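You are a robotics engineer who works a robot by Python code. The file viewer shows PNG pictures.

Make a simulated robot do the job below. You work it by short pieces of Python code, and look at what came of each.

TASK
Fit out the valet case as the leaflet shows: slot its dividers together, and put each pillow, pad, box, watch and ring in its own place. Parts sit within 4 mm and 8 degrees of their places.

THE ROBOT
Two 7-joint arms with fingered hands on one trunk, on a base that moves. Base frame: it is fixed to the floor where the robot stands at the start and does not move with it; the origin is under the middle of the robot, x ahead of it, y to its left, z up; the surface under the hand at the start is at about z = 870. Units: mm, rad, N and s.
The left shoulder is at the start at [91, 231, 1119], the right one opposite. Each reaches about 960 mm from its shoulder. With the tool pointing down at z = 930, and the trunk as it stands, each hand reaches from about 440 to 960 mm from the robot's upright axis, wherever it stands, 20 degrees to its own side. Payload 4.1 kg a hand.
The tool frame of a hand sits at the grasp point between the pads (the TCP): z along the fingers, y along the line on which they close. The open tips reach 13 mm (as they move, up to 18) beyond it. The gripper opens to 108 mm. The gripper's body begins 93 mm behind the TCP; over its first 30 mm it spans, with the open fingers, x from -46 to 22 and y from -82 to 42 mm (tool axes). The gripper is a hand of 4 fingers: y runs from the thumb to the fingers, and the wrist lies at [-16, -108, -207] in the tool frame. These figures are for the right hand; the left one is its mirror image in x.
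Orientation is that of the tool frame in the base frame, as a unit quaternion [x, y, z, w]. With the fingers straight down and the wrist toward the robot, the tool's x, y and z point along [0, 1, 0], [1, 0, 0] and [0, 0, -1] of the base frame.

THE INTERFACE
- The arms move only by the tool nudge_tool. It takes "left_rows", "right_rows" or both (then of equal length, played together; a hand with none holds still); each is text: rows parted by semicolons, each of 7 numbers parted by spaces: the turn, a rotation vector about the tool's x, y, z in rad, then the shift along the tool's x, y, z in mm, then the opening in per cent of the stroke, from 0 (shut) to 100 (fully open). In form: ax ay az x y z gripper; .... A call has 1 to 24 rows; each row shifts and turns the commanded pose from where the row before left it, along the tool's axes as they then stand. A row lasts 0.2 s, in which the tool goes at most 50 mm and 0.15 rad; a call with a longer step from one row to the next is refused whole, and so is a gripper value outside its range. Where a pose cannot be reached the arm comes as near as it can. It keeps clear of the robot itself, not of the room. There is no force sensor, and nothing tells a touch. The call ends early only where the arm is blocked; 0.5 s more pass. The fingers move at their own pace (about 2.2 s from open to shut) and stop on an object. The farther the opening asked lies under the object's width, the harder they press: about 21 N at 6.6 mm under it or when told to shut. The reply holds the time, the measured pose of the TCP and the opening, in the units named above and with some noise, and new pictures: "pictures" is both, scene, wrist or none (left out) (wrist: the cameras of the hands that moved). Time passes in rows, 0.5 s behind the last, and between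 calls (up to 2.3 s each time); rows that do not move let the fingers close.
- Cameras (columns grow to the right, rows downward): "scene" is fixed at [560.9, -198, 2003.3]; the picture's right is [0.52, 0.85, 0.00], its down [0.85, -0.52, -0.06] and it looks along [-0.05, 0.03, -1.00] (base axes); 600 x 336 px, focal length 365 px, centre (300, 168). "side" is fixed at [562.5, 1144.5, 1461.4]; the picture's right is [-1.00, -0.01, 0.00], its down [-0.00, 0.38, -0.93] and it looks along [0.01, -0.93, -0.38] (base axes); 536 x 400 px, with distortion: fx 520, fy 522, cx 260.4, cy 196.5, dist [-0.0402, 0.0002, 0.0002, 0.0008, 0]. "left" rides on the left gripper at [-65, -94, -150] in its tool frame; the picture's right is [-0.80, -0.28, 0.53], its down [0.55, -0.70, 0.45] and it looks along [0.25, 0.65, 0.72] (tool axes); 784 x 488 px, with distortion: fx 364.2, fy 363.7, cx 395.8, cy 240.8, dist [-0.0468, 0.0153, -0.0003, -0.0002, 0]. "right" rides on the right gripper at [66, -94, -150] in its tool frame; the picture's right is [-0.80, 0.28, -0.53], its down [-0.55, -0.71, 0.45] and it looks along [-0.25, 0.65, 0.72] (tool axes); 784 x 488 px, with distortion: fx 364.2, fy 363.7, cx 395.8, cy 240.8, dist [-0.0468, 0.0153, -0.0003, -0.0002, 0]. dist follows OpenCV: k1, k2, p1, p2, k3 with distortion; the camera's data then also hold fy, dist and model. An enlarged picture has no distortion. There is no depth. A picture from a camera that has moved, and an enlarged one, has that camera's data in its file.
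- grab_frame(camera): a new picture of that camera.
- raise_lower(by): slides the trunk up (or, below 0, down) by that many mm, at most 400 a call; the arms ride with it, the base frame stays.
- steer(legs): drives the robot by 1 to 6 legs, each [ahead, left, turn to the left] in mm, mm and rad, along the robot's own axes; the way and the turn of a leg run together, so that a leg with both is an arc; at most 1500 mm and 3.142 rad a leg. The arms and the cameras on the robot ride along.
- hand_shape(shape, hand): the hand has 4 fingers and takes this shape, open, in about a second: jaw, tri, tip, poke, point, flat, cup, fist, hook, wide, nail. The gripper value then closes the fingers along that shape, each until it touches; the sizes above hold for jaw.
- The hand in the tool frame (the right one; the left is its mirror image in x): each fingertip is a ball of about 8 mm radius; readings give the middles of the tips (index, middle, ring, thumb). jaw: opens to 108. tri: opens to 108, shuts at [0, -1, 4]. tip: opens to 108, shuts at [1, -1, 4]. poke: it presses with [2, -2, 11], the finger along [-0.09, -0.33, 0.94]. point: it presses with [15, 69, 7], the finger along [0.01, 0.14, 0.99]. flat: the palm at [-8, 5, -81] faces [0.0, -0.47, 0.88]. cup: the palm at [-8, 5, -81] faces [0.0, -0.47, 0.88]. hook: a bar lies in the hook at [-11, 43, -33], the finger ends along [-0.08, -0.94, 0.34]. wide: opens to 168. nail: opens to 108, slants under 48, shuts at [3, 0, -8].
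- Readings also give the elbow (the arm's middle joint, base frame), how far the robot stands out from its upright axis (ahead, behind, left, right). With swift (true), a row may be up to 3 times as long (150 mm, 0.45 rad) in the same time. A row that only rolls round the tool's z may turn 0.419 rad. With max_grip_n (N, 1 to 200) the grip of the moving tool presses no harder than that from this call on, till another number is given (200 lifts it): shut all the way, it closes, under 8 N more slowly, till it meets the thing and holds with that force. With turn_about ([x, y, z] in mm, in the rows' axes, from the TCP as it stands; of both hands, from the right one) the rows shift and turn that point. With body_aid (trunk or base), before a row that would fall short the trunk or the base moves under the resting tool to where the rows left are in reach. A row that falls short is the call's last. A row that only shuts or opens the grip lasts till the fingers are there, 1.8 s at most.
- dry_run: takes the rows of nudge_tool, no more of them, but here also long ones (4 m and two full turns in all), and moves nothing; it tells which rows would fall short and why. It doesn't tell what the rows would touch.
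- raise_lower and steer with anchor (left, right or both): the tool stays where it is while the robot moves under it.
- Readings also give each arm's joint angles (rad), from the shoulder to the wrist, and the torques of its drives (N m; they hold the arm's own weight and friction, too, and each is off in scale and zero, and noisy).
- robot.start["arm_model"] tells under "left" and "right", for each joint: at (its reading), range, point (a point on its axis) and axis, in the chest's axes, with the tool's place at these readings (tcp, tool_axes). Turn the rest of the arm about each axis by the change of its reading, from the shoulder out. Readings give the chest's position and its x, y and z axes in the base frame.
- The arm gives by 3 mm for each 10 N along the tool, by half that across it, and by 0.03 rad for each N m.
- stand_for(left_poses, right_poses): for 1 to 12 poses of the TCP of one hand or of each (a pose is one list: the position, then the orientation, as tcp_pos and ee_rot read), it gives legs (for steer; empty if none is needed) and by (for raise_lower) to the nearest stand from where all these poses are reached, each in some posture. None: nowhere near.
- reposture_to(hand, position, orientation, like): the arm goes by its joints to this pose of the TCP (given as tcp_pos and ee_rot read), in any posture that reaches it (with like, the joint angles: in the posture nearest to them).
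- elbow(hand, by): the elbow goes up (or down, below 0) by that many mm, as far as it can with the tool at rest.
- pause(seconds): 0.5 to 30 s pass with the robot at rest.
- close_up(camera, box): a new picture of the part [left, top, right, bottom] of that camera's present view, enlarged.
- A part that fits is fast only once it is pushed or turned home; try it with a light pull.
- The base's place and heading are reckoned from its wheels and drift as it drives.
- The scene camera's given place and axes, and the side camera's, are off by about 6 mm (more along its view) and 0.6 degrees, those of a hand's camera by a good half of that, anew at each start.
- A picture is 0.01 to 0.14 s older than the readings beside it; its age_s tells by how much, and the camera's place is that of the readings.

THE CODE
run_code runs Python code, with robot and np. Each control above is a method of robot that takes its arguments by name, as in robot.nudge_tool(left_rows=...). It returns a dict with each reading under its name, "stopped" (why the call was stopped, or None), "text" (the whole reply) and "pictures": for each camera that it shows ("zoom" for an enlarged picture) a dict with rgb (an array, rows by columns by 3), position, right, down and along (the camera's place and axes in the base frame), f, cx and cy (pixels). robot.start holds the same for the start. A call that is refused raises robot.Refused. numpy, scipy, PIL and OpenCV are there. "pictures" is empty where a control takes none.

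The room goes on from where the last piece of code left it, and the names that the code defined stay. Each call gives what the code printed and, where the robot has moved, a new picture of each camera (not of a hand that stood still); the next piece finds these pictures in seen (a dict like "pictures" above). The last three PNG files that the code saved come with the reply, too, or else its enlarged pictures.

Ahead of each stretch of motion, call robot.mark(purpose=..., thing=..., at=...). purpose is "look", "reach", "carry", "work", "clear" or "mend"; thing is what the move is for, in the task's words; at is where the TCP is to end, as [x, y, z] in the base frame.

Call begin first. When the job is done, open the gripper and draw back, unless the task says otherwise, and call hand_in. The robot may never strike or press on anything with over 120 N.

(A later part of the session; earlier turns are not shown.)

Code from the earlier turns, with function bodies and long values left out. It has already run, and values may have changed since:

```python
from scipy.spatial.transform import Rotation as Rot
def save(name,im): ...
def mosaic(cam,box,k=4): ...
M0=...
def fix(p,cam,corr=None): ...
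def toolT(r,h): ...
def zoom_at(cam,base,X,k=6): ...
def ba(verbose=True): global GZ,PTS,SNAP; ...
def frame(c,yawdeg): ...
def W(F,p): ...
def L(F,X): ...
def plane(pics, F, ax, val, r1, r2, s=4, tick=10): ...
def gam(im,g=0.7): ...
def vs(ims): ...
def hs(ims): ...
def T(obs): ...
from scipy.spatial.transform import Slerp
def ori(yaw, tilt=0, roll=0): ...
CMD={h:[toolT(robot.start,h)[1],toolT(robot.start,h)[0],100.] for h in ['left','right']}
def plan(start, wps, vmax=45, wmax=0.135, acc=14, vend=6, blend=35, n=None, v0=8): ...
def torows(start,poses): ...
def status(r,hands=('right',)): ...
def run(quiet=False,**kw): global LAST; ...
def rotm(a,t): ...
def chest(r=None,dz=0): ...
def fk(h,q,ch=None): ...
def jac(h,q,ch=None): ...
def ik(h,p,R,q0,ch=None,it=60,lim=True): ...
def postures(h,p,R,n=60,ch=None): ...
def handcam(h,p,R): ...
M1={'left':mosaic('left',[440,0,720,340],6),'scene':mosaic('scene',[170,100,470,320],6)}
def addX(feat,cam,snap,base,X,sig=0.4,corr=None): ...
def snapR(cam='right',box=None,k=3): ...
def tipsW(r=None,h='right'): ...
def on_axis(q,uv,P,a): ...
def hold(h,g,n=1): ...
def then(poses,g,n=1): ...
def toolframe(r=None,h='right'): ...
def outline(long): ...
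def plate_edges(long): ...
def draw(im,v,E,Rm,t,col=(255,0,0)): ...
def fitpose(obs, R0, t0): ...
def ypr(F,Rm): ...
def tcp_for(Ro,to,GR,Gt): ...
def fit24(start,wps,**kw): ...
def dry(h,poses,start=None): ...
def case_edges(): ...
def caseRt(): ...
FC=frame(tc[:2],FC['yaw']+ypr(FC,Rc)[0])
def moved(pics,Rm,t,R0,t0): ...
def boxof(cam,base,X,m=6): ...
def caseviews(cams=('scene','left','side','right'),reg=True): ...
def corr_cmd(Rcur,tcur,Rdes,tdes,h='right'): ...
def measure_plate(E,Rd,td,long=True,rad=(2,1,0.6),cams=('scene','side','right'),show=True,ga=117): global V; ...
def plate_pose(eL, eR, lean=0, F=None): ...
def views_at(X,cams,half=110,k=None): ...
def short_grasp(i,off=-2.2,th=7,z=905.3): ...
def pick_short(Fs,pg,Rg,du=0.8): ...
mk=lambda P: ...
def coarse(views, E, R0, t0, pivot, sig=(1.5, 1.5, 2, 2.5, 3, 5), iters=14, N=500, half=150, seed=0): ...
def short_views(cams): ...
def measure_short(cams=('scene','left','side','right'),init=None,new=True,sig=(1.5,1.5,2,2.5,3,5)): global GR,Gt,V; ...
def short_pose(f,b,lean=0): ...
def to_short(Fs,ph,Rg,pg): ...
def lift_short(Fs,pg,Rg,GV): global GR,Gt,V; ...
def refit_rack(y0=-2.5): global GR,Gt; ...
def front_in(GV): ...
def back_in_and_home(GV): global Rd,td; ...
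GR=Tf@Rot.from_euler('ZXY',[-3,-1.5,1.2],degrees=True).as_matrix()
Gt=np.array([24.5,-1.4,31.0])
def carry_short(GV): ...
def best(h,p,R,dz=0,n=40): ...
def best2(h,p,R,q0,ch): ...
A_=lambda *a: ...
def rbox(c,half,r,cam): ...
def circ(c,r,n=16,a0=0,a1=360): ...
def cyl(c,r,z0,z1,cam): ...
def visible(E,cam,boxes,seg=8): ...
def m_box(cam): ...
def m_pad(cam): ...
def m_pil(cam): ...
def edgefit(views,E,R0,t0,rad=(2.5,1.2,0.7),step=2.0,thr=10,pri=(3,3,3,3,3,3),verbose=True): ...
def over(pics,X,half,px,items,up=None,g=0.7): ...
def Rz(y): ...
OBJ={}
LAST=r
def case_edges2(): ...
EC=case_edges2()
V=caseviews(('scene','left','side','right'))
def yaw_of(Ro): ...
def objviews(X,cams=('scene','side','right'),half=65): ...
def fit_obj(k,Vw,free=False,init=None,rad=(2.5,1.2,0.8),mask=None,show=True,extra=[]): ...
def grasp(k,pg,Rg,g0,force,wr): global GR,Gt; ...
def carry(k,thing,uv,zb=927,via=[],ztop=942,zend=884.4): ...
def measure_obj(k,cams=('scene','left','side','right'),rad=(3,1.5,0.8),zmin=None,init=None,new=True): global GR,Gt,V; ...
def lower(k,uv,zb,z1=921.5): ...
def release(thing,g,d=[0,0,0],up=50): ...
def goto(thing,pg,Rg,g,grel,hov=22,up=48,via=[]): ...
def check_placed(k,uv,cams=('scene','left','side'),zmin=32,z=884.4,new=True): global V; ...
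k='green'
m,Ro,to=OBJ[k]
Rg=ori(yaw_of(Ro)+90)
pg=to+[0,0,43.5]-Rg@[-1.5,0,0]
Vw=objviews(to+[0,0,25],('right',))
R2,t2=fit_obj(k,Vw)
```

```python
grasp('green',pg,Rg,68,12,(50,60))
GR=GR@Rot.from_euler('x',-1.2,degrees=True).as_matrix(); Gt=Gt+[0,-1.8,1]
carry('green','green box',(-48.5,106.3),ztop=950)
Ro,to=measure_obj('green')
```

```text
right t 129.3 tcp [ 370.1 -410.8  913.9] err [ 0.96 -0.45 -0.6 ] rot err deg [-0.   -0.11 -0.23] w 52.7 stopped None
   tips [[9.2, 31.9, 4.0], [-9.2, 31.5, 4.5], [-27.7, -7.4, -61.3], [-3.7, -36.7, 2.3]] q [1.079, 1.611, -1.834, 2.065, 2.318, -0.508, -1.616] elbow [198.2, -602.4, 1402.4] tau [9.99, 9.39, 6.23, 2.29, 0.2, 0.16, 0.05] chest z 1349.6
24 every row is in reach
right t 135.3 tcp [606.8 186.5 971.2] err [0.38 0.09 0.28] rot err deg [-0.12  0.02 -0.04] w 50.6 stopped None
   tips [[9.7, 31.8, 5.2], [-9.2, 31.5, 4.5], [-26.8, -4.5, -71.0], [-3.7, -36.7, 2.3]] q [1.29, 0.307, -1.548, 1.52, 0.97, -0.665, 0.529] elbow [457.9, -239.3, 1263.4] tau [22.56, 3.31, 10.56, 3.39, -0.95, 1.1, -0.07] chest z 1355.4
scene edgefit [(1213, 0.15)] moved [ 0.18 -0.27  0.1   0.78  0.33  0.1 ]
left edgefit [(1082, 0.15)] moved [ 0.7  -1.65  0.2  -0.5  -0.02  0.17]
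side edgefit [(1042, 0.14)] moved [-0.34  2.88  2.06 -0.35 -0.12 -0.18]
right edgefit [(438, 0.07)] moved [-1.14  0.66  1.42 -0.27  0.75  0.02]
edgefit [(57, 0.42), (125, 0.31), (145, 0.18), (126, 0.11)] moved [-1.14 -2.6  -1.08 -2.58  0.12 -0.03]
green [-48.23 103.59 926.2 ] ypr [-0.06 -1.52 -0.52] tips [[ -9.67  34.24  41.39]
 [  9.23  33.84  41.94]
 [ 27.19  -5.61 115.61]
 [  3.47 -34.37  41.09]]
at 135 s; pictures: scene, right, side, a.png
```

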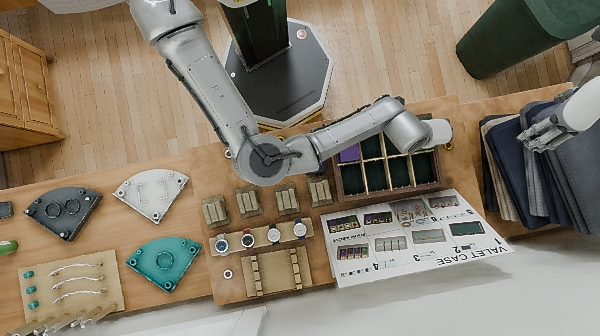

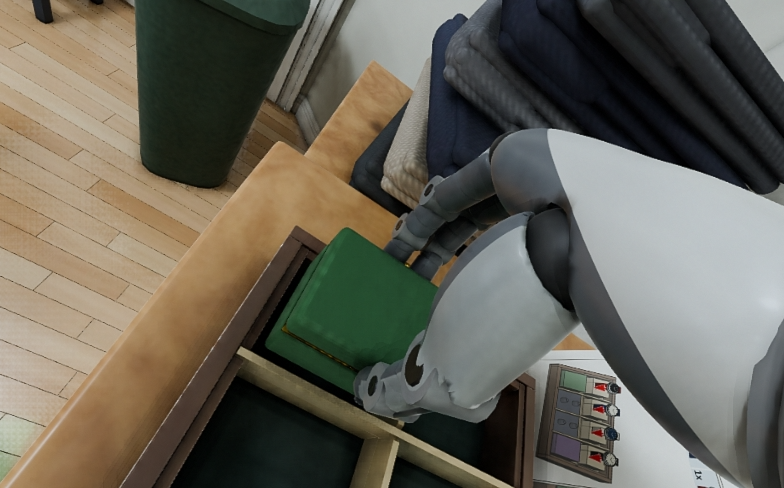

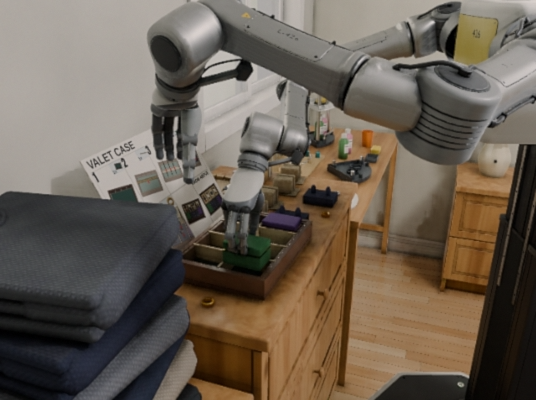

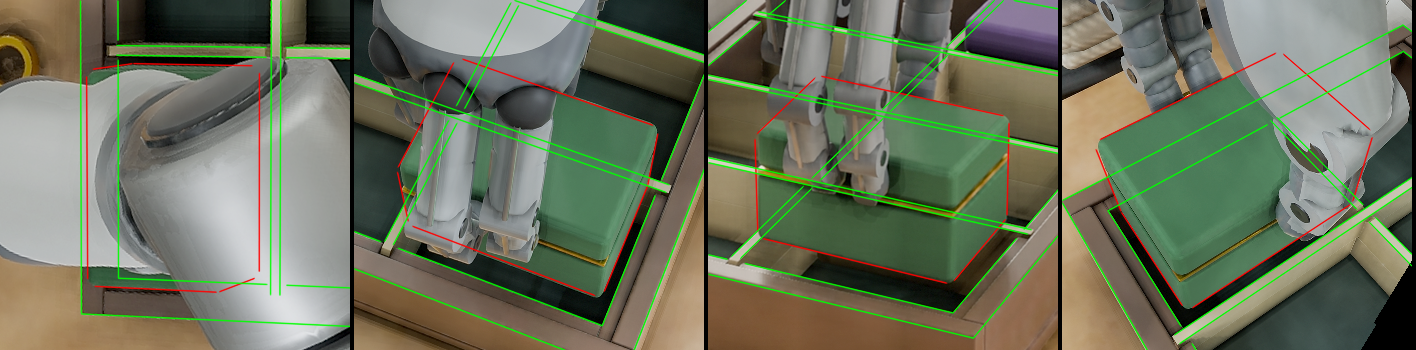

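```python
lower('green',(-48.5,106.3),886.3)
R,t=toolT(LAST,'right'); print('box by arm',L(FC,t+R@Gt),'tips z',tipsW()[[0,1,3],2])
release('green box',60)
def pil_grasp(k):
    m,Ro,to=OBJ[k]; Rg=ori(yaw_of(Ro)); return to+Ro@[1.0,0.5,41.8],Rg
k='pil1'; pg,Rg=pil_grasp(k)
goto('pillow',pg,Rg,66,60,hov=23,up=50)
Vw=objviews(OBJ[k][2]+[0,0,25],('right',)); R2,t2=fit_obj(k,Vw); print((tipsW()-t2)@R2)
check_placed('green',(-48.5,106.3))
```

```text
right t 137.2 tcp [606.9 187.8 933. ] err [-0.23  0.04  1.91] rot err deg [-0.24 -0.06 -0.12] w 50.6 stopped None
   tips [[10.7, 30.7, 4.8], [-9.2, 31.5, 4.5], [-26.8, -4.5, -71.0], [-3.7, -36.7, 2.3]] q [1.236, 0.278, -1.574, 1.447, 0.934, -0.588, 0.513] elbow [452.4, -232.5, 1233.6] tau [20.51, 2.38, 7.79, 2.65, -0.67, 0.72, 0.0] chest z 1350.0
box by arm [-48.95 105.97 887.93] tips z [929.6  929.85 929.07]
20 every row is in reach
right t 143.2 tcp [ 597.6 -150.6  935.2] err [ 0.44 -1.78 -0.6 ] rot err deg [-0.11  0.35  0.39] w 70.8 stopped None
   tips [[9.6, 42.9, 5.0], [-9.1, 42.9, 4.1], [-26.9, -7.5, -59.1], [-5.5, -44.4, 3.9]] q [0.796, 0.745, -1.297, 1.988, 0.312, -1.557, 1.758] elbow [347.0, -442.3, 1164.5] tau [16.92, 5.65, 8.18, 6.14, -1.52, 0.15, 0.12] chest z 1353.1
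edgefit [(204, 0.28)] moved [ 1.03 -0.48  0.    0.    0.   -1.28]
[[ 43.55   9.51  58.94]
 [ 43.92  -9.18  59.91]
 [ -5.8  -27.73 123.44]
 [-43.43  -7.3   60.55]]
scene edgefit [(1666, 0.15)] moved [ 0.08 -0.42  1.39  0.28  0.42  0.03]
left edgefit [(1710, 0.16)] moved [ 0.89 -1.69 -0.01 -0.02 -0.17  0.43]
side edgefit [(1423, 0.14)] moved [-0.38  3.72  2.51 -0.   -0.23  0.06]
edgefit [(78, 0.08), (79, 0.07), (75, 0.16)] moved [-0.24  1.    1.    0.    0.    1.33]
placed green [-0.6   0.83  1.  ] yaw 0.7629080081246723
at 143 s; pictures: scene, right, side, a.png, b.png
```

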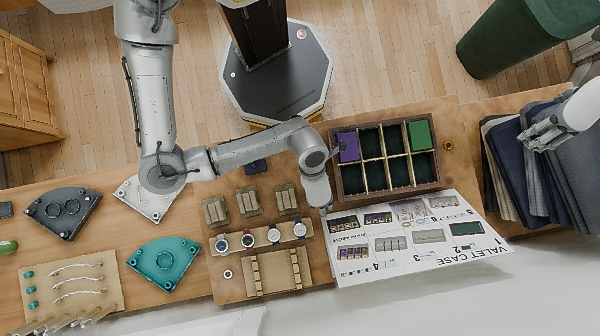

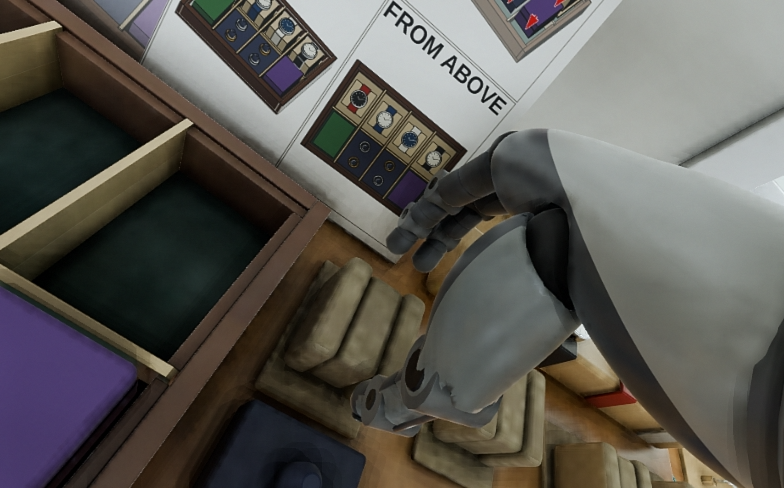

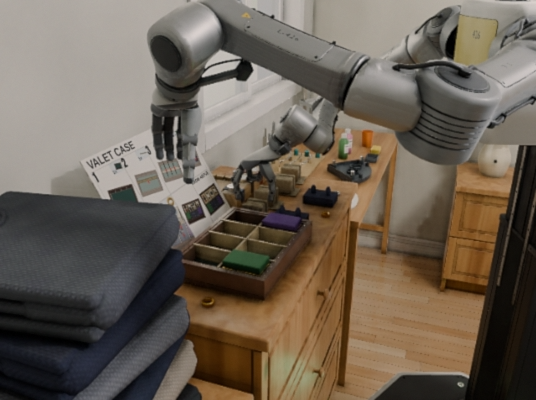

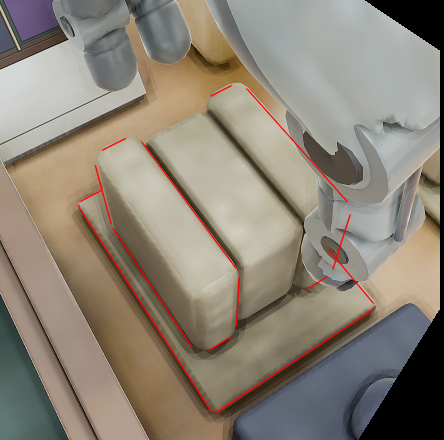

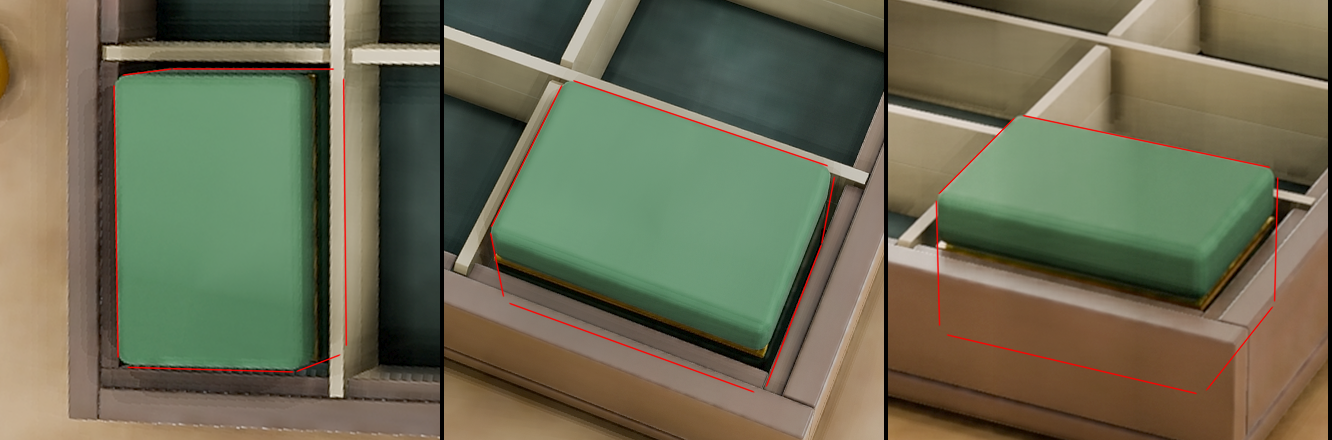

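```python
OBJ[k][1:]=[R2@Rz(0.4),t2]
pg=pg+OBJ[k][1]@[0.5,0.3,0]
grasp(k,pg,Rg,66,12,(45,60)); print((tipsW()-OBJ[k][2])@OBJ[k][1])
Gt=Gt+[0,-1.5,1]
carry(k,'pillow',(48.5,106.3),zb=926.5,ztop=942)
Ro,to=measure_obj(k)
```

```text
right t 145.6 tcp [ 598.5 -149.5  914. ] err [ 0.77 -0.8   1.2 ] rot err deg [-0.11  0.35  0.39] w 52.4 stopped None
   tips [[9.4, 35.2, 4.8], [-9.1, 33.0, 3.9], [-27.1, -6.4, -60.5], [-3.2, -34.3, 3.0]] q [0.785, 0.728, -1.325, 1.941, 0.286, -1.517, 1.772] elbow [345.2, -434.9, 1156.9] tau [16.6, 5.39, 8.24, 5.4, -1.55, 0.1, 0.03] chest z 1352.6
[[ 36.41  10.24  37.98]
 [ 34.45  -8.28  38.96]
 [ -4.4  -26.53 103.63]
 [-32.92  -3.23  40.19]]
19 every row is in reach
right t 149.9 tcp [700.1 149.8 969.5] err [ 0.83  1.55 -0.99] rot err deg [-0.3   0.22  0.16] w 48.9 stopped None
   tips [[7.7, 32.9, 4.0], [-9.2, 31.5, 4.5], [-27.5, -4.7, -71.2], [-3.9, -32.6, 2.9]] q [1.225, -0.023, -1.356, 1.045, 0.56, -1.492, 1.766] elbow [424.8, -123.0, 1216.8] tau [21.88, 1.28, 7.99, 3.91, -1.56, 0.0, -0.03] chest z 1354.1
scene edgefit [(1209, 0.14)] moved [ 0.28  0.08 -1.27  2.11  0.06  0.08]
left edgefit [(1064, 0.08)] moved [ 0.88 -1.53  0.49 -0.71 -0.12  0.32]
side edgefit [(1183, 0.16)] moved [ 0.1  -0.06  0.65 -0.11 -0.07 -0.1 ]
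right edgefit [(426, 0.09)] moved [ 1.12 -0.8   2.16  0.53  0.79  0.03]
edgefit [(153, 0.32), (193, 0.31), (209, 0.4), (132, 0.26)] moved [ 1.56 -3.15  0.66  0.27 -0.51 -1.95]
pil1 [ 51.26 105.44 926.17] ypr [-0.96 -0.1  -0.12] tips [[ 32.92  11.69  38.98]
 [ 32.06  -5.25  38.63]
 [ -2.88 -24.07 114.79]
 [-32.16  -2.    40.75]]
at 150 s; pictures: scene, right, side, a.png
```

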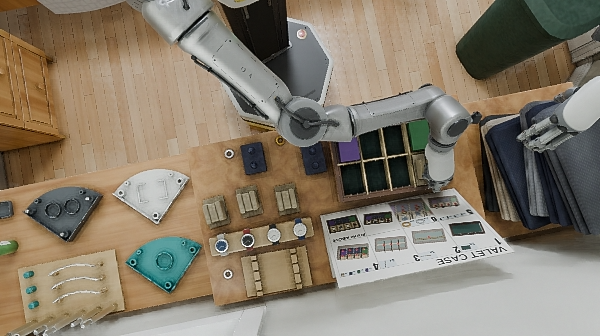

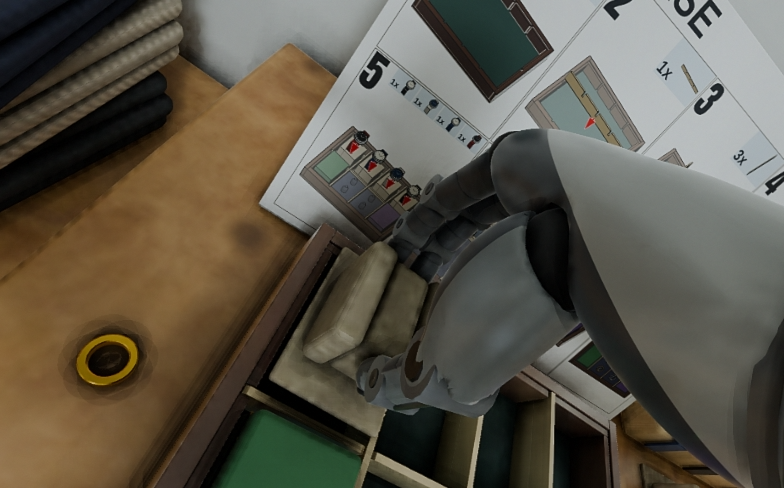

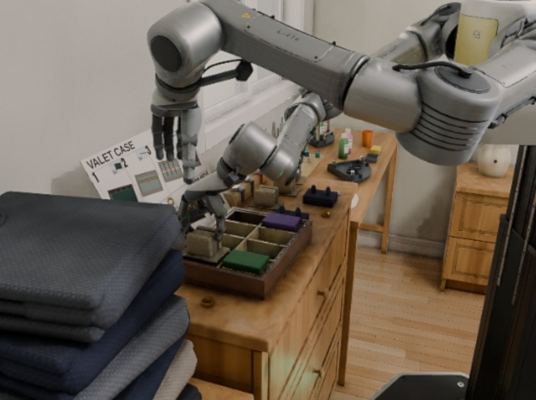

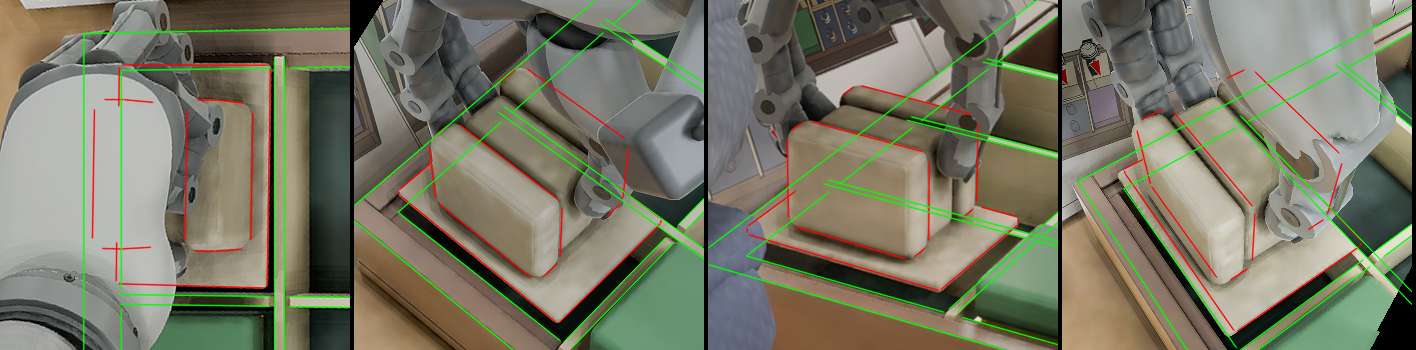

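```python
REG={'scene':edgefit([(fix(M1['scene'],'scene'),None)],case_edges(),*caseRt(),rad=(1.5,0.8),pri=(.2,.2,.2,.06,.06,.06)),
     'side':edgefit([(fix(M0['side'],'side'),None)],case_edges(),*caseRt(),rad=(1.5,0.8),pri=(.2,.2,.2,.06,.06,.06))}
def caseviews(cams=('scene','left','side','right'),reg=True):
    out={}; X=W(FC,[[a,b,z] for a in(-112,112) for b in(-157,157) for z in(885,990)])
    for c in cams:
        b=robot.grab_frame(camera=c)['pictures'][c]
        pics=fix(mosaic(c,boxof(c,b,X) if c!='right' else [60,60,700,488],{'scene':6,'left':5,'side':6,'right':3}[c]),c)
        if c in REG:
            pics=moved(pics,*REG[c],*caseRt())
            if c=='scene':
                Rm,t=edgefit([(pics,None)],EC,*caseRt(),rad=(2.0,1.0,0.6),pri=(1,1,.01,.01,.01,1),thr=14,verbose=False); print('case moved?',L(FC,t)[:2],ypr(FC,Rm)[:1])
        else:
            print(c,end=' '); Rm,t=edgefit([(pics,None)],EC,*caseRt(),rad=(2.5,1.0,0.6),pri=(.25,.25,.2,.06,.06,.06),thr=14)
            pics=moved(pics,Rm,t,*caseRt())
        out[c]=pics
    return out
def m_pil(cam):
    S_=[((0,s*19.1,27),(29.2,7.9,21.5)) for s in(-1,1)]; occ=[(c,A_(*h)-1.5) for c,h in S_]+[((0,0,25),A_(26,12,20))]
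    E=rbox((0,0,2),(45,32,2),1,cam)
    for c,h in S_: E+=[e for e in rbox(c,h,4,cam) if max(e[0][2],e[1][2])>20]
    return visible(E,cam,occ)
for q_ in ['pil1','pil2','pil3','pil4']: OBJ[q_][0]=m_pil
Ro,to=measure_obj(k,rad=(2,1,0.6))
p1,R1=corr_cmd(Ro,to,FC['R'],W(FC,[48.5,106.3,922.8]))
run(right=plan(CMD['right'],[(p1,R1,0,3)],acc=3,vend=1.5,v0=2,n=3))
Ro,to=measure_obj(k,rad=(2,1,0.6))
def basetop(c,Ro,to,h=4,hx=45,hy=32):
    uv=L(FC,to); F=frame(W(FC,[np.sign(uv[0])*48.5,np.round((uv[1]-35.4)/70.85)*70.85+35.4,0])[:2],FC['yaw'])
    return gam(plane(V[c],F,'z',to[2]+h,(-56,56),(-42,42),5),0.6)
save('b.png',hs([basetop(c,Ro,to) for c in('scene','left','right')]))
```

```text
edgefit [(1466, 0.11)] moved [ 0.11 -0.08  0.32  0.22  0.43  0.01]
edgefit [(1151, 0.2)] moved [-0.   -0.    0.55  0.06 -0.16 -0.03]
case moved? [ 0.12 -0.11] [0.03]
left edgefit [(1061, 0.07)] moved [ 0.88 -1.49  0.54 -0.71 -0.13  0.32]
right edgefit [(423, 0.09)] moved [ 1.12 -0.83  2.1   0.5   0.74  0.01]
edgefit [(118, 0.28), (147, 0.22), (160, 0.18), (113, 0.22)] moved [ 0.32 -0.33 -0.8  -1.32  0.2  -0.05]
pil1 [ 51.68 105.26 925.38] ypr [-0.99 -0.84 -0.31] tips [[ 32.63  11.37  39.82]
 [ 31.77  -5.57  39.25]
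 [ -2.91 -25.38 115.28]
 [-32.44  -2.37  41.63]]
right t 151.0 tcp [697.2 149.2 968.5] err [ 0.53 -0.53  0.57] rot err deg [0.02 0.11 0.09] w 48.9 stopped None
   tips [[7.7, 32.9, 4.0], [-9.2, 31.5, 4.5], [-27.5, -4.7, -71.2], [-3.9, -32.6, 2.9]] q [1.21, -0.005, -1.353, 1.082, 0.548, -1.48, 1.772] elbow [424.2, -132.5, 1212.2] tau [21.77, 0.66, 7.08, 3.73, -1.56, 0.1, 0.07] chest z 1354.0
case moved? [ 0.11 -0.11] [0.04]
left edgefit [(1061, 0.08)] moved [ 0.81 -1.58  0.41 -0.76 -0.14  0.33]
right edgefit [(617, 0.08)] moved [1.96 1.06 1.63 0.08 0.   0.03]
edgefit [(124, 0.25), (160, 0.19), (169, 0.24), (146, 0.33)] moved [-0.28  2.08 -0.43  2.3   0.63 -0.59]
pil1 [ 47.96 106.32 923.89] ypr [-0.42  1.41  0.87] tips [[ 33.03  10.52  40.55]
 [ 32.29  -6.42  40.29]
 [ -3.38 -25.02 116.17]
 [-31.97  -3.58  41.68]]
at 151 s; pictures: scene, right, side, a.png, b.png
```

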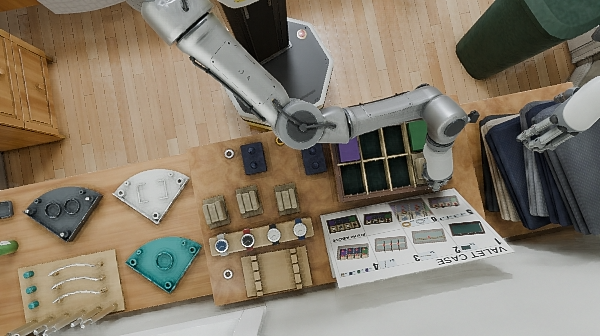

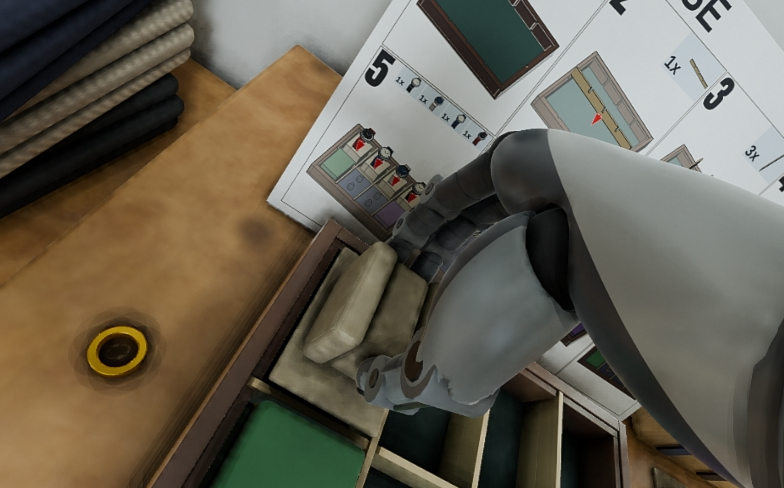

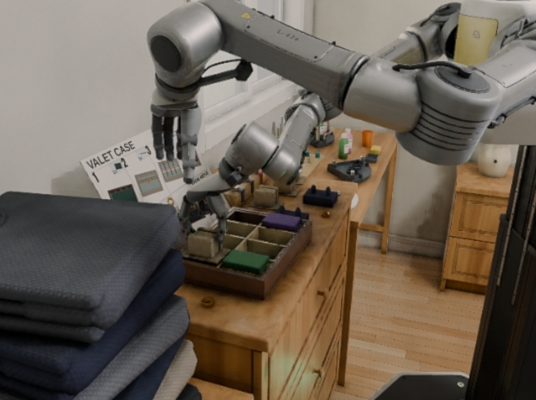

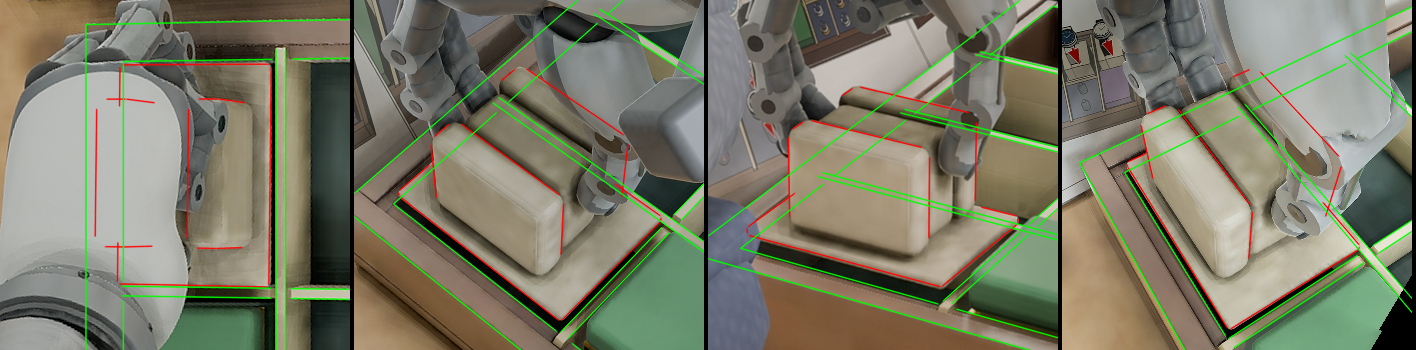

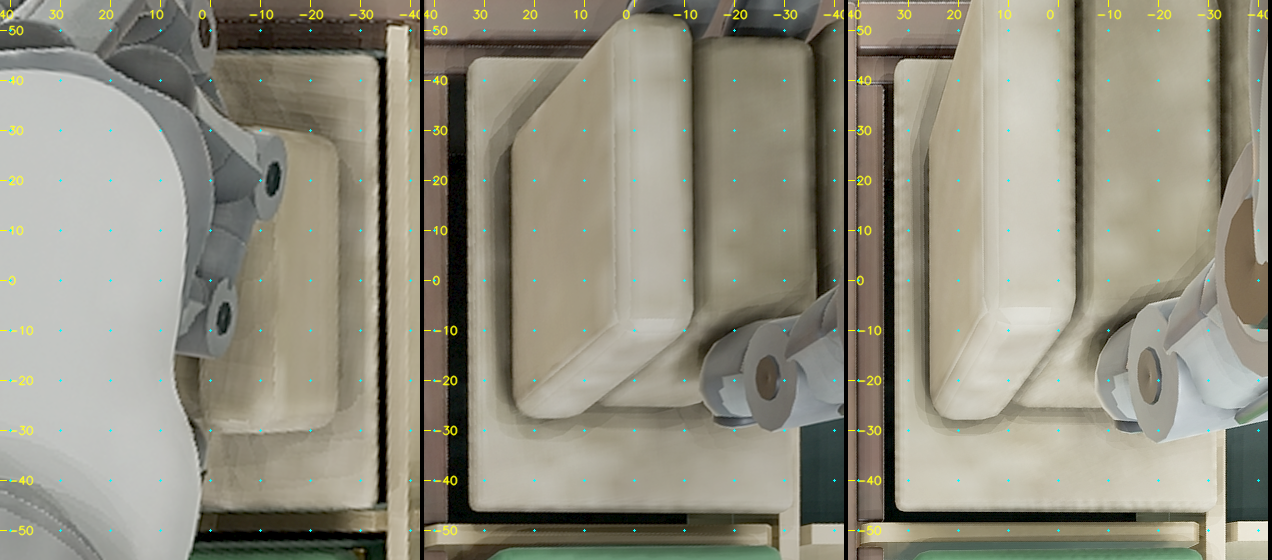

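```python
def insert(k,uv,zend=884.6,zmid=913,zmin=12,level=0.5):
    global Ro,to
    Rdes=Slerp([0,1],Rot.from_matrix([Ro,FC['R']]))(level).as_matrix(); Rdes=Rz(-ypr(FC,Rdes)[0])@Rdes
    p1,R1=corr_cmd(Ro,to,Rdes,W(FC,[*uv,min(to[2],922.5)])); z1=min(to[2],922.5)
    run(right=plan(CMD['right'],[(p1,R1,0,3),(p1+[0,0,zmid-z1],R1,0,4)],acc=3,vend=2,v0=2,blend=0.5))
    R,t=toolT(LAST,'right'); zexp=(t+R@Gt)[2]
    Ro,to=measure_obj(k,rad=(3,1.5,0.7),zmin=zmin)
    if abs(to[2]-zexp)>2.5 or np.abs(ypr(FC,Ro)[1:]).max()>3.5: print('CAUGHT?',zexp); return False
    p1,R1,_=CMD['right']; d=W(FC,[*uv,zend])-to; d[:2]*=0.6
    run(right=plan(CMD['right'],[(p1+d,R1,0,8)],acc=3,vend=1.5,v0=3))
    R,t=toolT(LAST,'right'); print('by arm',L(FC,t+R@Gt)); return True
ok=insert(k,(48.6,106.3))
if ok: Ro,to=measure_obj(k,rad=(3,1.5,0.7),zmin=36)
```

```text
right t 152.5 tcp [697.5 151.3 956.8] err [ 0.35  1.2  -0.23] rot err deg [ 0.11  0.29 -0.42] w 48.8 stopped None
   tips [[7.7, 32.9, 4.0], [-9.2, 31.5, 4.5], [-27.5, -4.7, -71.2], [-3.9, -32.6, 2.9]] q [1.216, -0.021, -1.393, 1.045, 0.565, -1.454, 1.784] elbow [426.1, -124.9, 1211.5] tau [21.65, 1.57, 7.61, 4.09, -1.48, -0.03, 0.06] chest z 1353.8
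case moved? [ 0.11 -0.09] [0.04]
left edgefit [(925, 0.09)] moved [ 0.9  -1.5   0.43 -0.66 -0.07  0.33]
right edgefit [(669, 0.1)] moved [ 0.4   1.33  1.92  0.21  0.13 -0.01]
edgefit [(54, 0.21), (71, 0.16), (88, 0.09), (65, 0.28)] moved [ 0.13 -1.95  0.33 -1.29 -0.18 -0.28]
pil1 [ 48.48 106.08 912.52] ypr [-0.67  0.08  0.24] tips [[ 32.4   11.91  40.11]
 [ 31.7   -5.03  39.67]
 [ -3.4  -24.58 115.57]
 [-32.56  -2.39  41.52]]
right t 154.0 tcp [697.5 152.4 927.3] err [ 0.24  2.21 -1.8 ] rot err deg [-0.08  0.15  0.24] w 48.8 stopped None
   tips [[7.7, 32.9, 4.0], [-9.2, 31.5, 4.5], [-27.5, -4.7, -71.2], [-3.9, -32.6, 2.9]] q [1.285, -0.021, -1.588, 1.011, 0.712, -1.337, 1.883] elbow [429.9, -116.8, 1228.4] tau [21.34, 1.62, 7.0, 1.89, -1.14, 0.01, 0.03] chest z 1353.4
by arm [ 48.24 107.   883.03]
case moved? [ 0.12 -0.09] [0.04]
left edgefit [(728, 0.1)] moved [ 0.87 -1.5   0.33 -0.46 -0.03  0.27]
right edgefit [(615, 0.07)] moved [0.89 1.56 1.45 0.19 0.25 0.  ]
edgefit [(28, 0.28), (45, 0.07), (62, 0.02), (42, 0.17)] moved [-0.75 -0.46  2.6  -0.71  0.61  0.22]
pil1 [ 47.72 106.29 885.63] ypr [ 0.12 -0.55  0.22] tips [[ 32.84  12.23  37.72]
 [ 32.11  -4.71  37.13]
 [ -3.26 -24.85 112.75]
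 [-32.15  -1.95  38.81]]
at 154 s; pictures: scene, right, side, a.png
```

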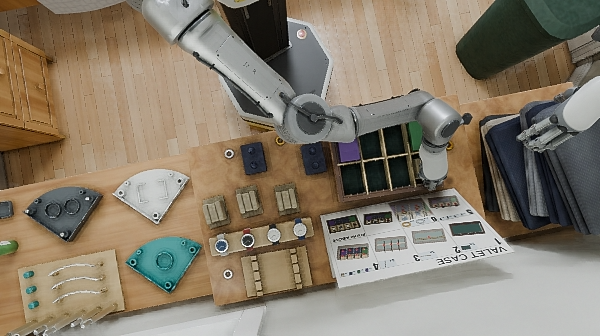

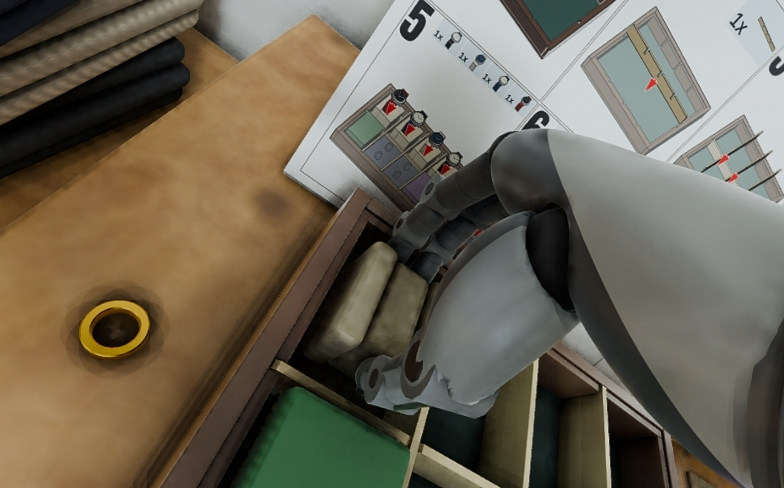

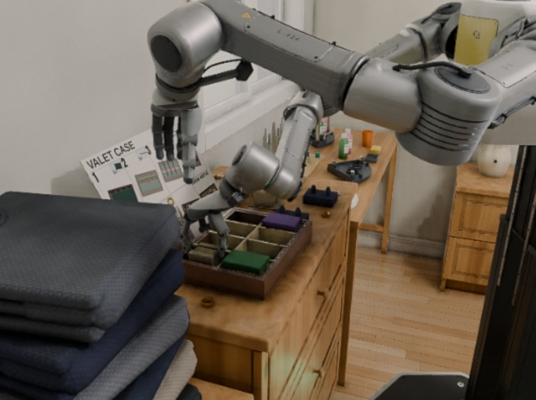

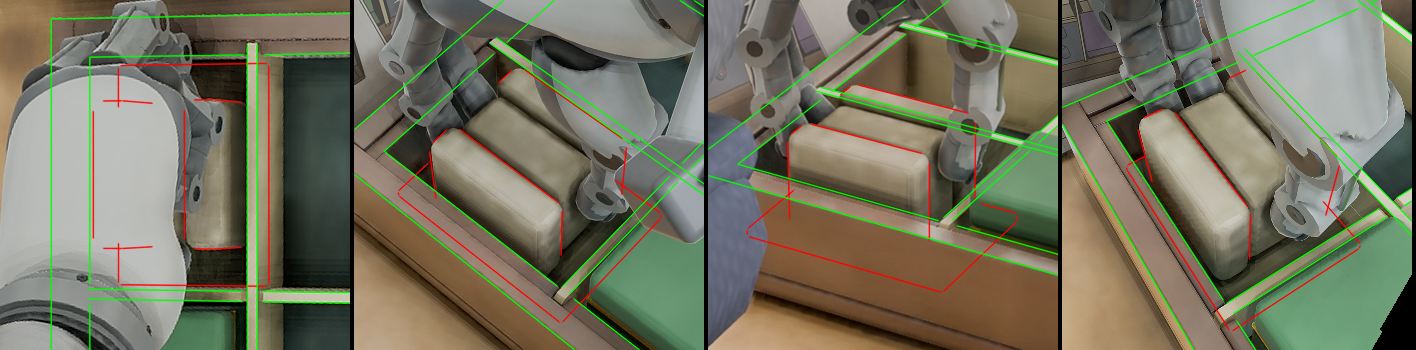

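```python
def pillow_cycle(k,prev,uv,first=False):
    global Ro,to,GR,Gt
    release('pillow',54.5)
    pg,Rg=pil_grasp(k)
    goto('pillow',pg,Rg,66,54.5,hov=23,up=50)
    check_placed(*prev,zmin=36,z=885.5)
    Vw=objviews(OBJ[k][2]+[0,0,25],('right',)); R2,t2=fit_obj(k,Vw,show=False); print((tipsW()-t2)@R2)
    assert np.linalg.norm(t2-OBJ[k][2])<3.5
    OBJ[k][1:]=[R2,t2]; pg,Rg=pil_grasp(k)
    grasp(k,pg,Rg,66,12,(45,60))
    Gt=Gt+[-1.2,-0.8,1.5]
    carry(k,'pillow',uv,zb=926,ztop=942,zend=885.5)
    Ro,to=measure_obj(k)
    save('c.png',hs([basetop(c,Ro,to) for c in('scene','left','right')]))
k='pil2'; pillow_cycle(k,('pil1',(48.5,106.3)),(48.6,35.45))
```

```text
18 every row is in reach
right t 160.1 tcp [ 565.  -249.4  934.3] err [-1.97 -0.77 -1.5 ] rot err deg [ 0.03  0.16 -0.33] w 71.7 stopped None
   tips [[10.1, 43.1, 4.7], [-8.9, 42.9, 4.3], [-27.2, -7.6, -60.5], [-5.0, -43.1, 2.9]] q [0.963, 1.065, -1.635, 2.131, 0.323, -1.323, 2.005] elbow [333.1, -517.7, 1267.0] tau [16.63, 8.59, 7.73, 4.73, -1.24, -0.01, 0.04] chest z 1351.7
case moved? [ 0.02 -0.07] [0.01]
left edgefit [(1707, 0.16)] moved [ 2.37  0.26  0.83  0.08 -0.38  0.36]
edgefit [(76, 0.21), (66, 0.25), (66, 0.12)] moved [-0.26  0.38 -0.04  0.    0.    0.62]
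placed pil1 [-0.38  0.25 -0.04] yaw 0.3571592990743421
edgefit [(162, 0.25)] moved [ 0.83  0.87  0.    0.    0.   -0.56]
[[ 42.02   8.1   58.47]
 [ 41.82 -10.9   58.88]
 [ -8.5  -29.17 123.83]
 [-44.18  -7.    60.52]]
right t 162.5 tcp [ 568.1 -247.7  912.7] err [ 0.3   0.06 -0.1 ] rot err deg [ 0.03  0.16 -0.  ] w 51.8 stopped None
   tips [[9.3, 32.3, 3.4], [-9.8, 33.4, 4.4], [-27.4, -6.7, -61.5], [-3.0, -35.3, 2.8]] q [0.93, 1.033, -1.639, 2.079, 0.288, -1.299, 2.011] elbow [326.4, -513.3, 1254.2] tau [15.86, 7.6, 8.56, 4.82, -1.47, -0.04, 0.01] chest z 1351.7
20 every row is in reach
right t 167.8 tcp [670.5  84.  968. ] err [-1.75 -0.29 -1.2 ] rot err deg [-0.1   0.35 -0.  ] w 48.6 stopped None
   tips [[9.7, 31.4, 4.0], [-9.2, 30.9, 3.9], [-26.8, -3.6, -70.9], [-3.1, -33.5, 2.5]] q [1.276, 0.227, -1.543, 1.436, 0.688, -1.524, 1.997] elbow [455.7, -209.2, 1246.9] tau [22.62, 3.65, 9.08, 2.56, -1.5, -0.03, -0.01] chest z 1353.0
case moved? [ 0.16 -0.17] [0.04]
left edgefit [(1338, 0.12)] moved [ 0.26 -0.22  1.27 -0.49  0.15  0.39]
right edgefit [(701, 0.11)] moved [-0.25  0.68  1.24  0.09  0.07  0.11]
edgefit [(126, 0.23), (182, 0.24), (184, 0.3), (139, 0.29)] moved [ 0.62 -1.59  2.   -1.88  0.7  -1.96]
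pil2 [ 48.06  33.11 926.82] ypr [-1.13 -1.37  0.24] tips [[ 32.05  12.69  37.34]
 [ 31.93  -6.21  37.08]
 [ -1.95 -25.94 111.63]
 [-32.58  -1.42  38.8 ]]
at 168 s; pictures: scene, right, side, b.png, a.png, c.png
```

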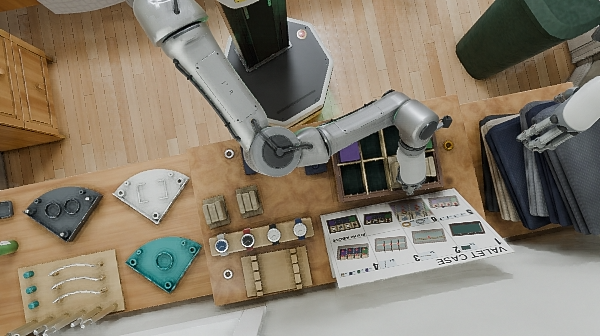

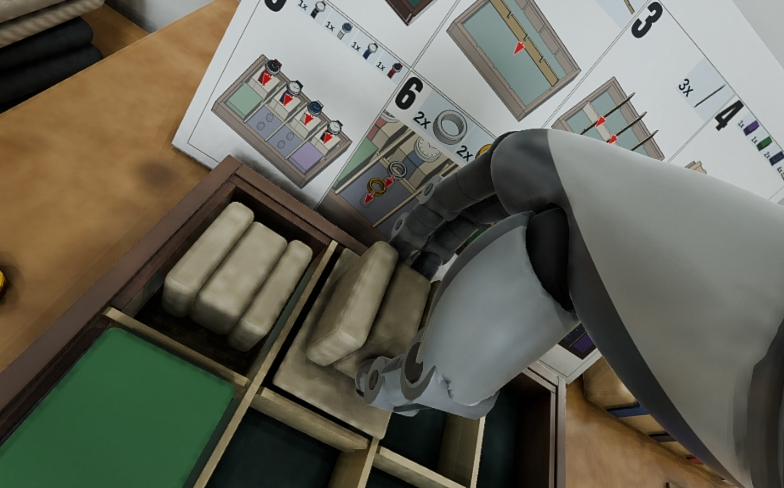

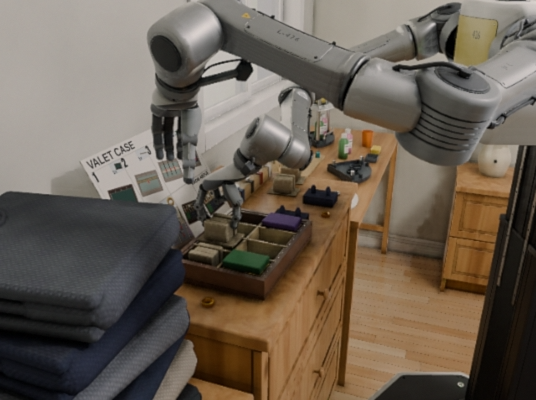

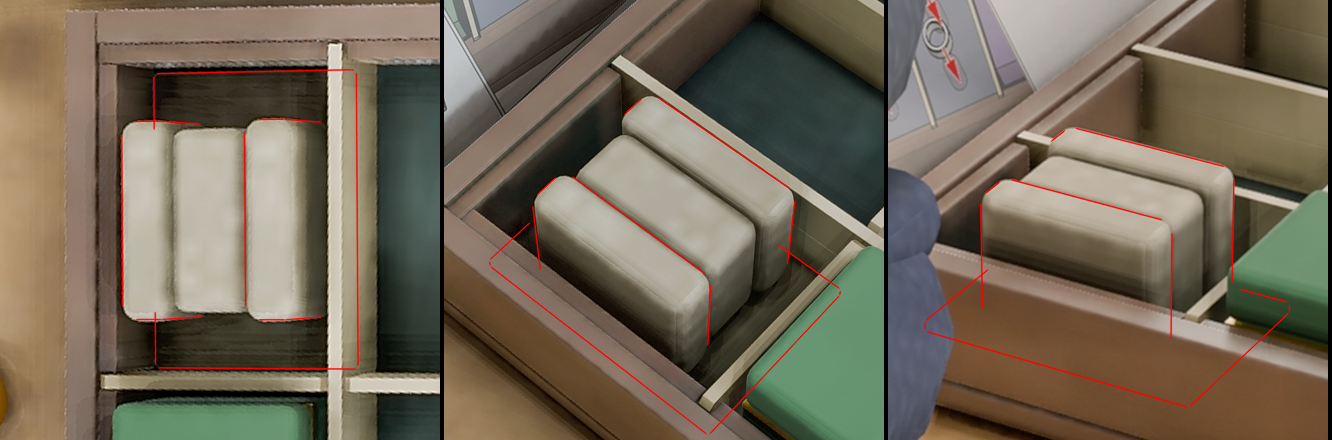

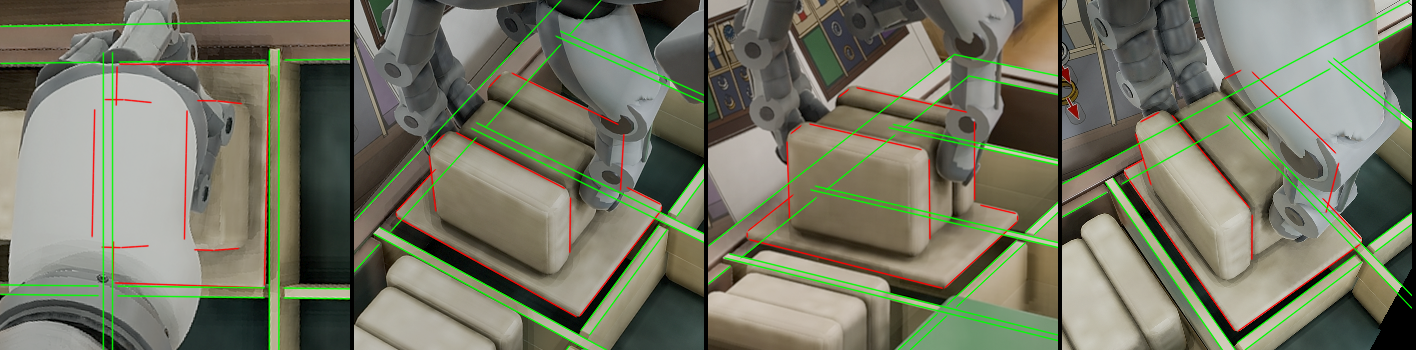

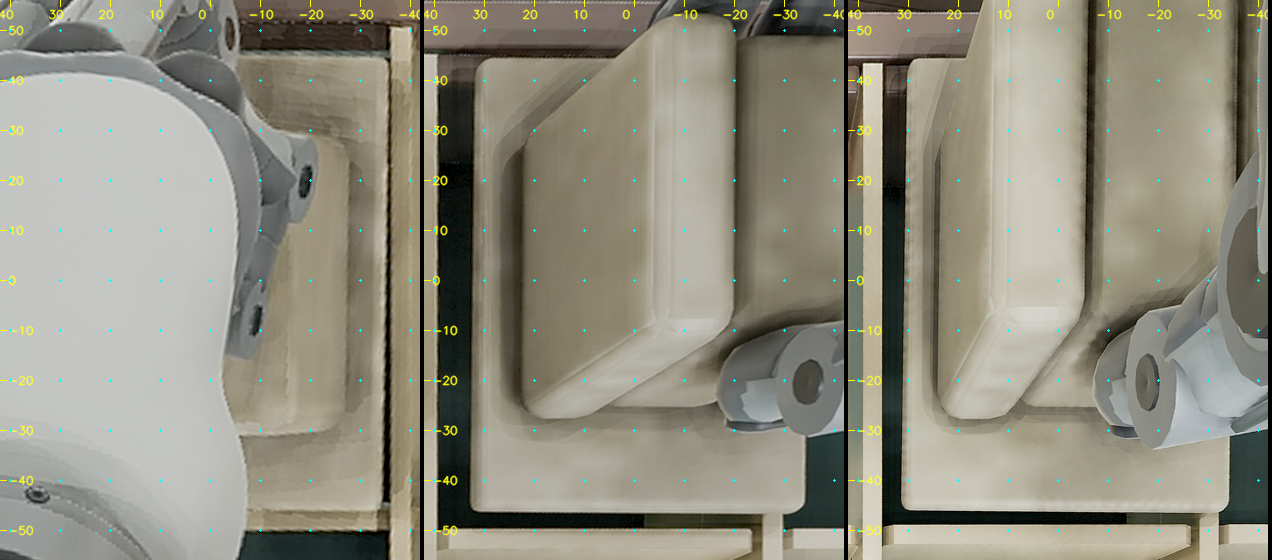

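```python
def corr_cmd(Rcur,tcur,Rdes,tdes,h='right',kerr=0.5):
    Q=Rdes@Rcur.T; e=toolT(LAST,h)[1]-CMD[h][0]
    return Q@(CMD[h][0]+kerr*e-tcur)+tdes, Q@CMD[h][1]
ok=insert(k,(48.5,35.45),zend=885.3,level=0.8)
```

```text
right t 169.5 tcp [674.5  85.6 959.7] err [2.31 0.09 4.85] rot err deg [-0.01 -0.16 -0.09] w 48.9 stopped None
   tips [[9.7, 31.4, 4.0], [-8.4, 30.6, 3.5], [-26.8, -3.6, -70.9], [-3.1, -33.5, 2.5]] q [1.258, 0.227, -1.553, 1.424, 0.651, -1.484, 1.997] elbow [451.7, -211.0, 1239.4] tau [16.99, 2.4, 5.91, 2.58, 0.04, 0.33, 0.02] chest z 1352.4
case moved? [ 0.25 -0.19] [-0.]
left edgefit [(1312, 0.16)] moved [ 1.6   0.79  0.93 -0.42  0.06  0.32]
right edgefit [(744, 0.16)] moved [1.68 1.21 1.66 0.25 0.5  0.36]
edgefit [(37, 0.17), (87, 0.09), (89, 0.08), (63, 0.22)] moved [-1.12  0.88  2.23  2.57  0.13  0.51]
pil2 [ 50.29  37.47 920.67] ypr [0.19 1.34 0.24] tips [[ 33.09  12.95  35.17]
 [ 32.55  -5.15  35.74]
 [ -1.92 -23.76 109.96]
 [-31.62  -0.8   36.25]]
right t 171.2 tcp [670.7  84.3 918.5] err [-0.04 -0.5  -0.98] rot err deg [-0.14  0.03 -0.15] w 49.2 stopped None
   tips [[9.8, 32.4, 3.9], [-8.8, 29.8, 4.2], [-26.8, -3.6, -70.9], [-2.4, -34.9, 3.2]] q [1.215, 0.194, -1.602, 1.354, 0.618, -1.426, 2.019] elbow [443.3, -205.5, 1220.0] tau [21.06, 2.41, 7.81, 2.55, -1.16, -0.26, -0.03] chest z 1354.4
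by arm [ 47.18  34.7  879.48]
at 171 s; pictures: scene, right, side, a.png
```

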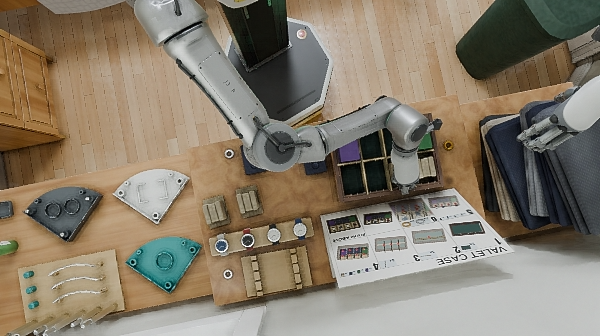

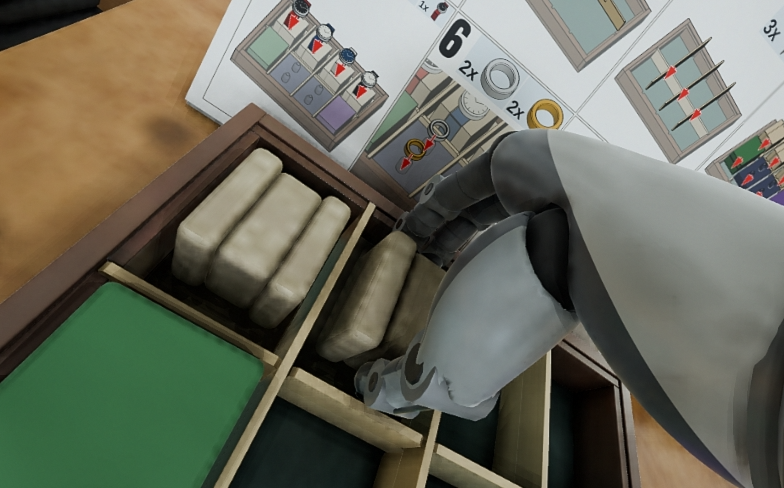

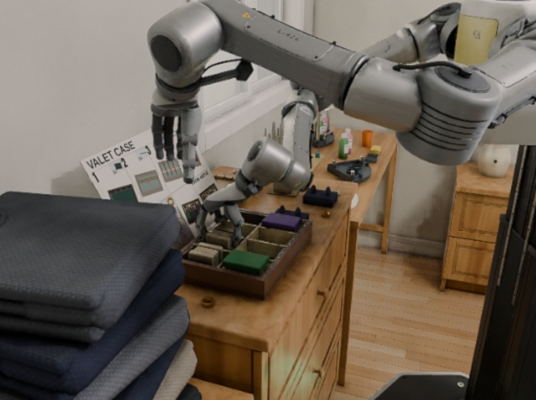

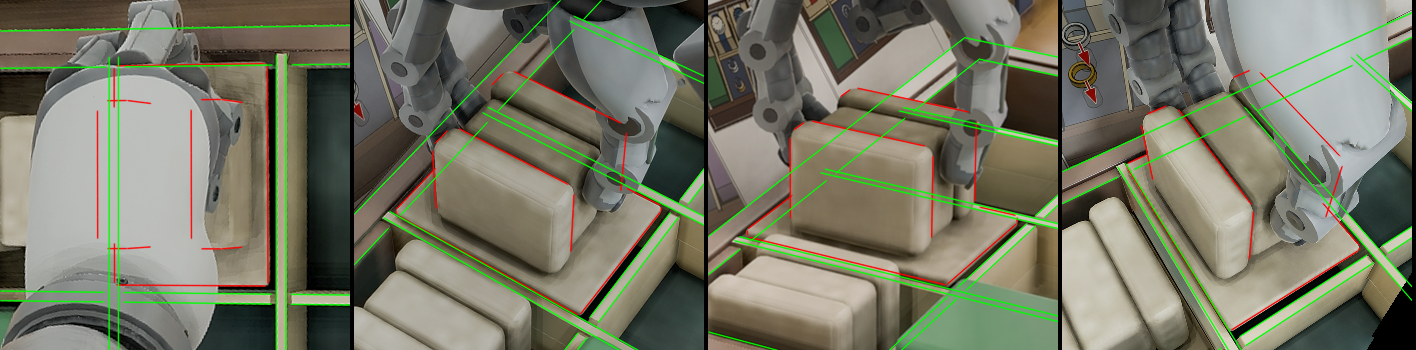

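```python
Ro,to=measure_obj(k,rad=(3,1.5,0.7),zmin=36,init=(FC['R'],W(FC,[48.5,35.45,885.5])))
save('b.png',over(V['side'],W(FC,[20,35,920]),(130,80),1300,[],up=[0,0,1]))
```

```text
case moved? [ 0.17 -0.49] [0.06]
left edgefit [(1126, 0.17)] moved [ 2.22  0.36  2.23 -0.58  0.36  0.21]
right edgefit [(736, 0.14)] moved [0.75 1.78 1.34 0.35 1.06 0.2 ]
edgefit [(6, 0.34), (21, 0.23), (51, 0.05), (20, 0.29)] moved [ 3.22 -2.71 -1.91 -0.43 -9.85  7.76]
pil2 [ 52.51  34.17 883.59] ypr [ 4.53  1.71 -5.38] tips [[ 32.64  11.57  27.94]
 [ 28.91  -6.83  28.24]
 [  1.5  -21.69 106.39]
 [-34.92   3.57  34.96]]
at 171 s; pictures: a.png, b.png
```

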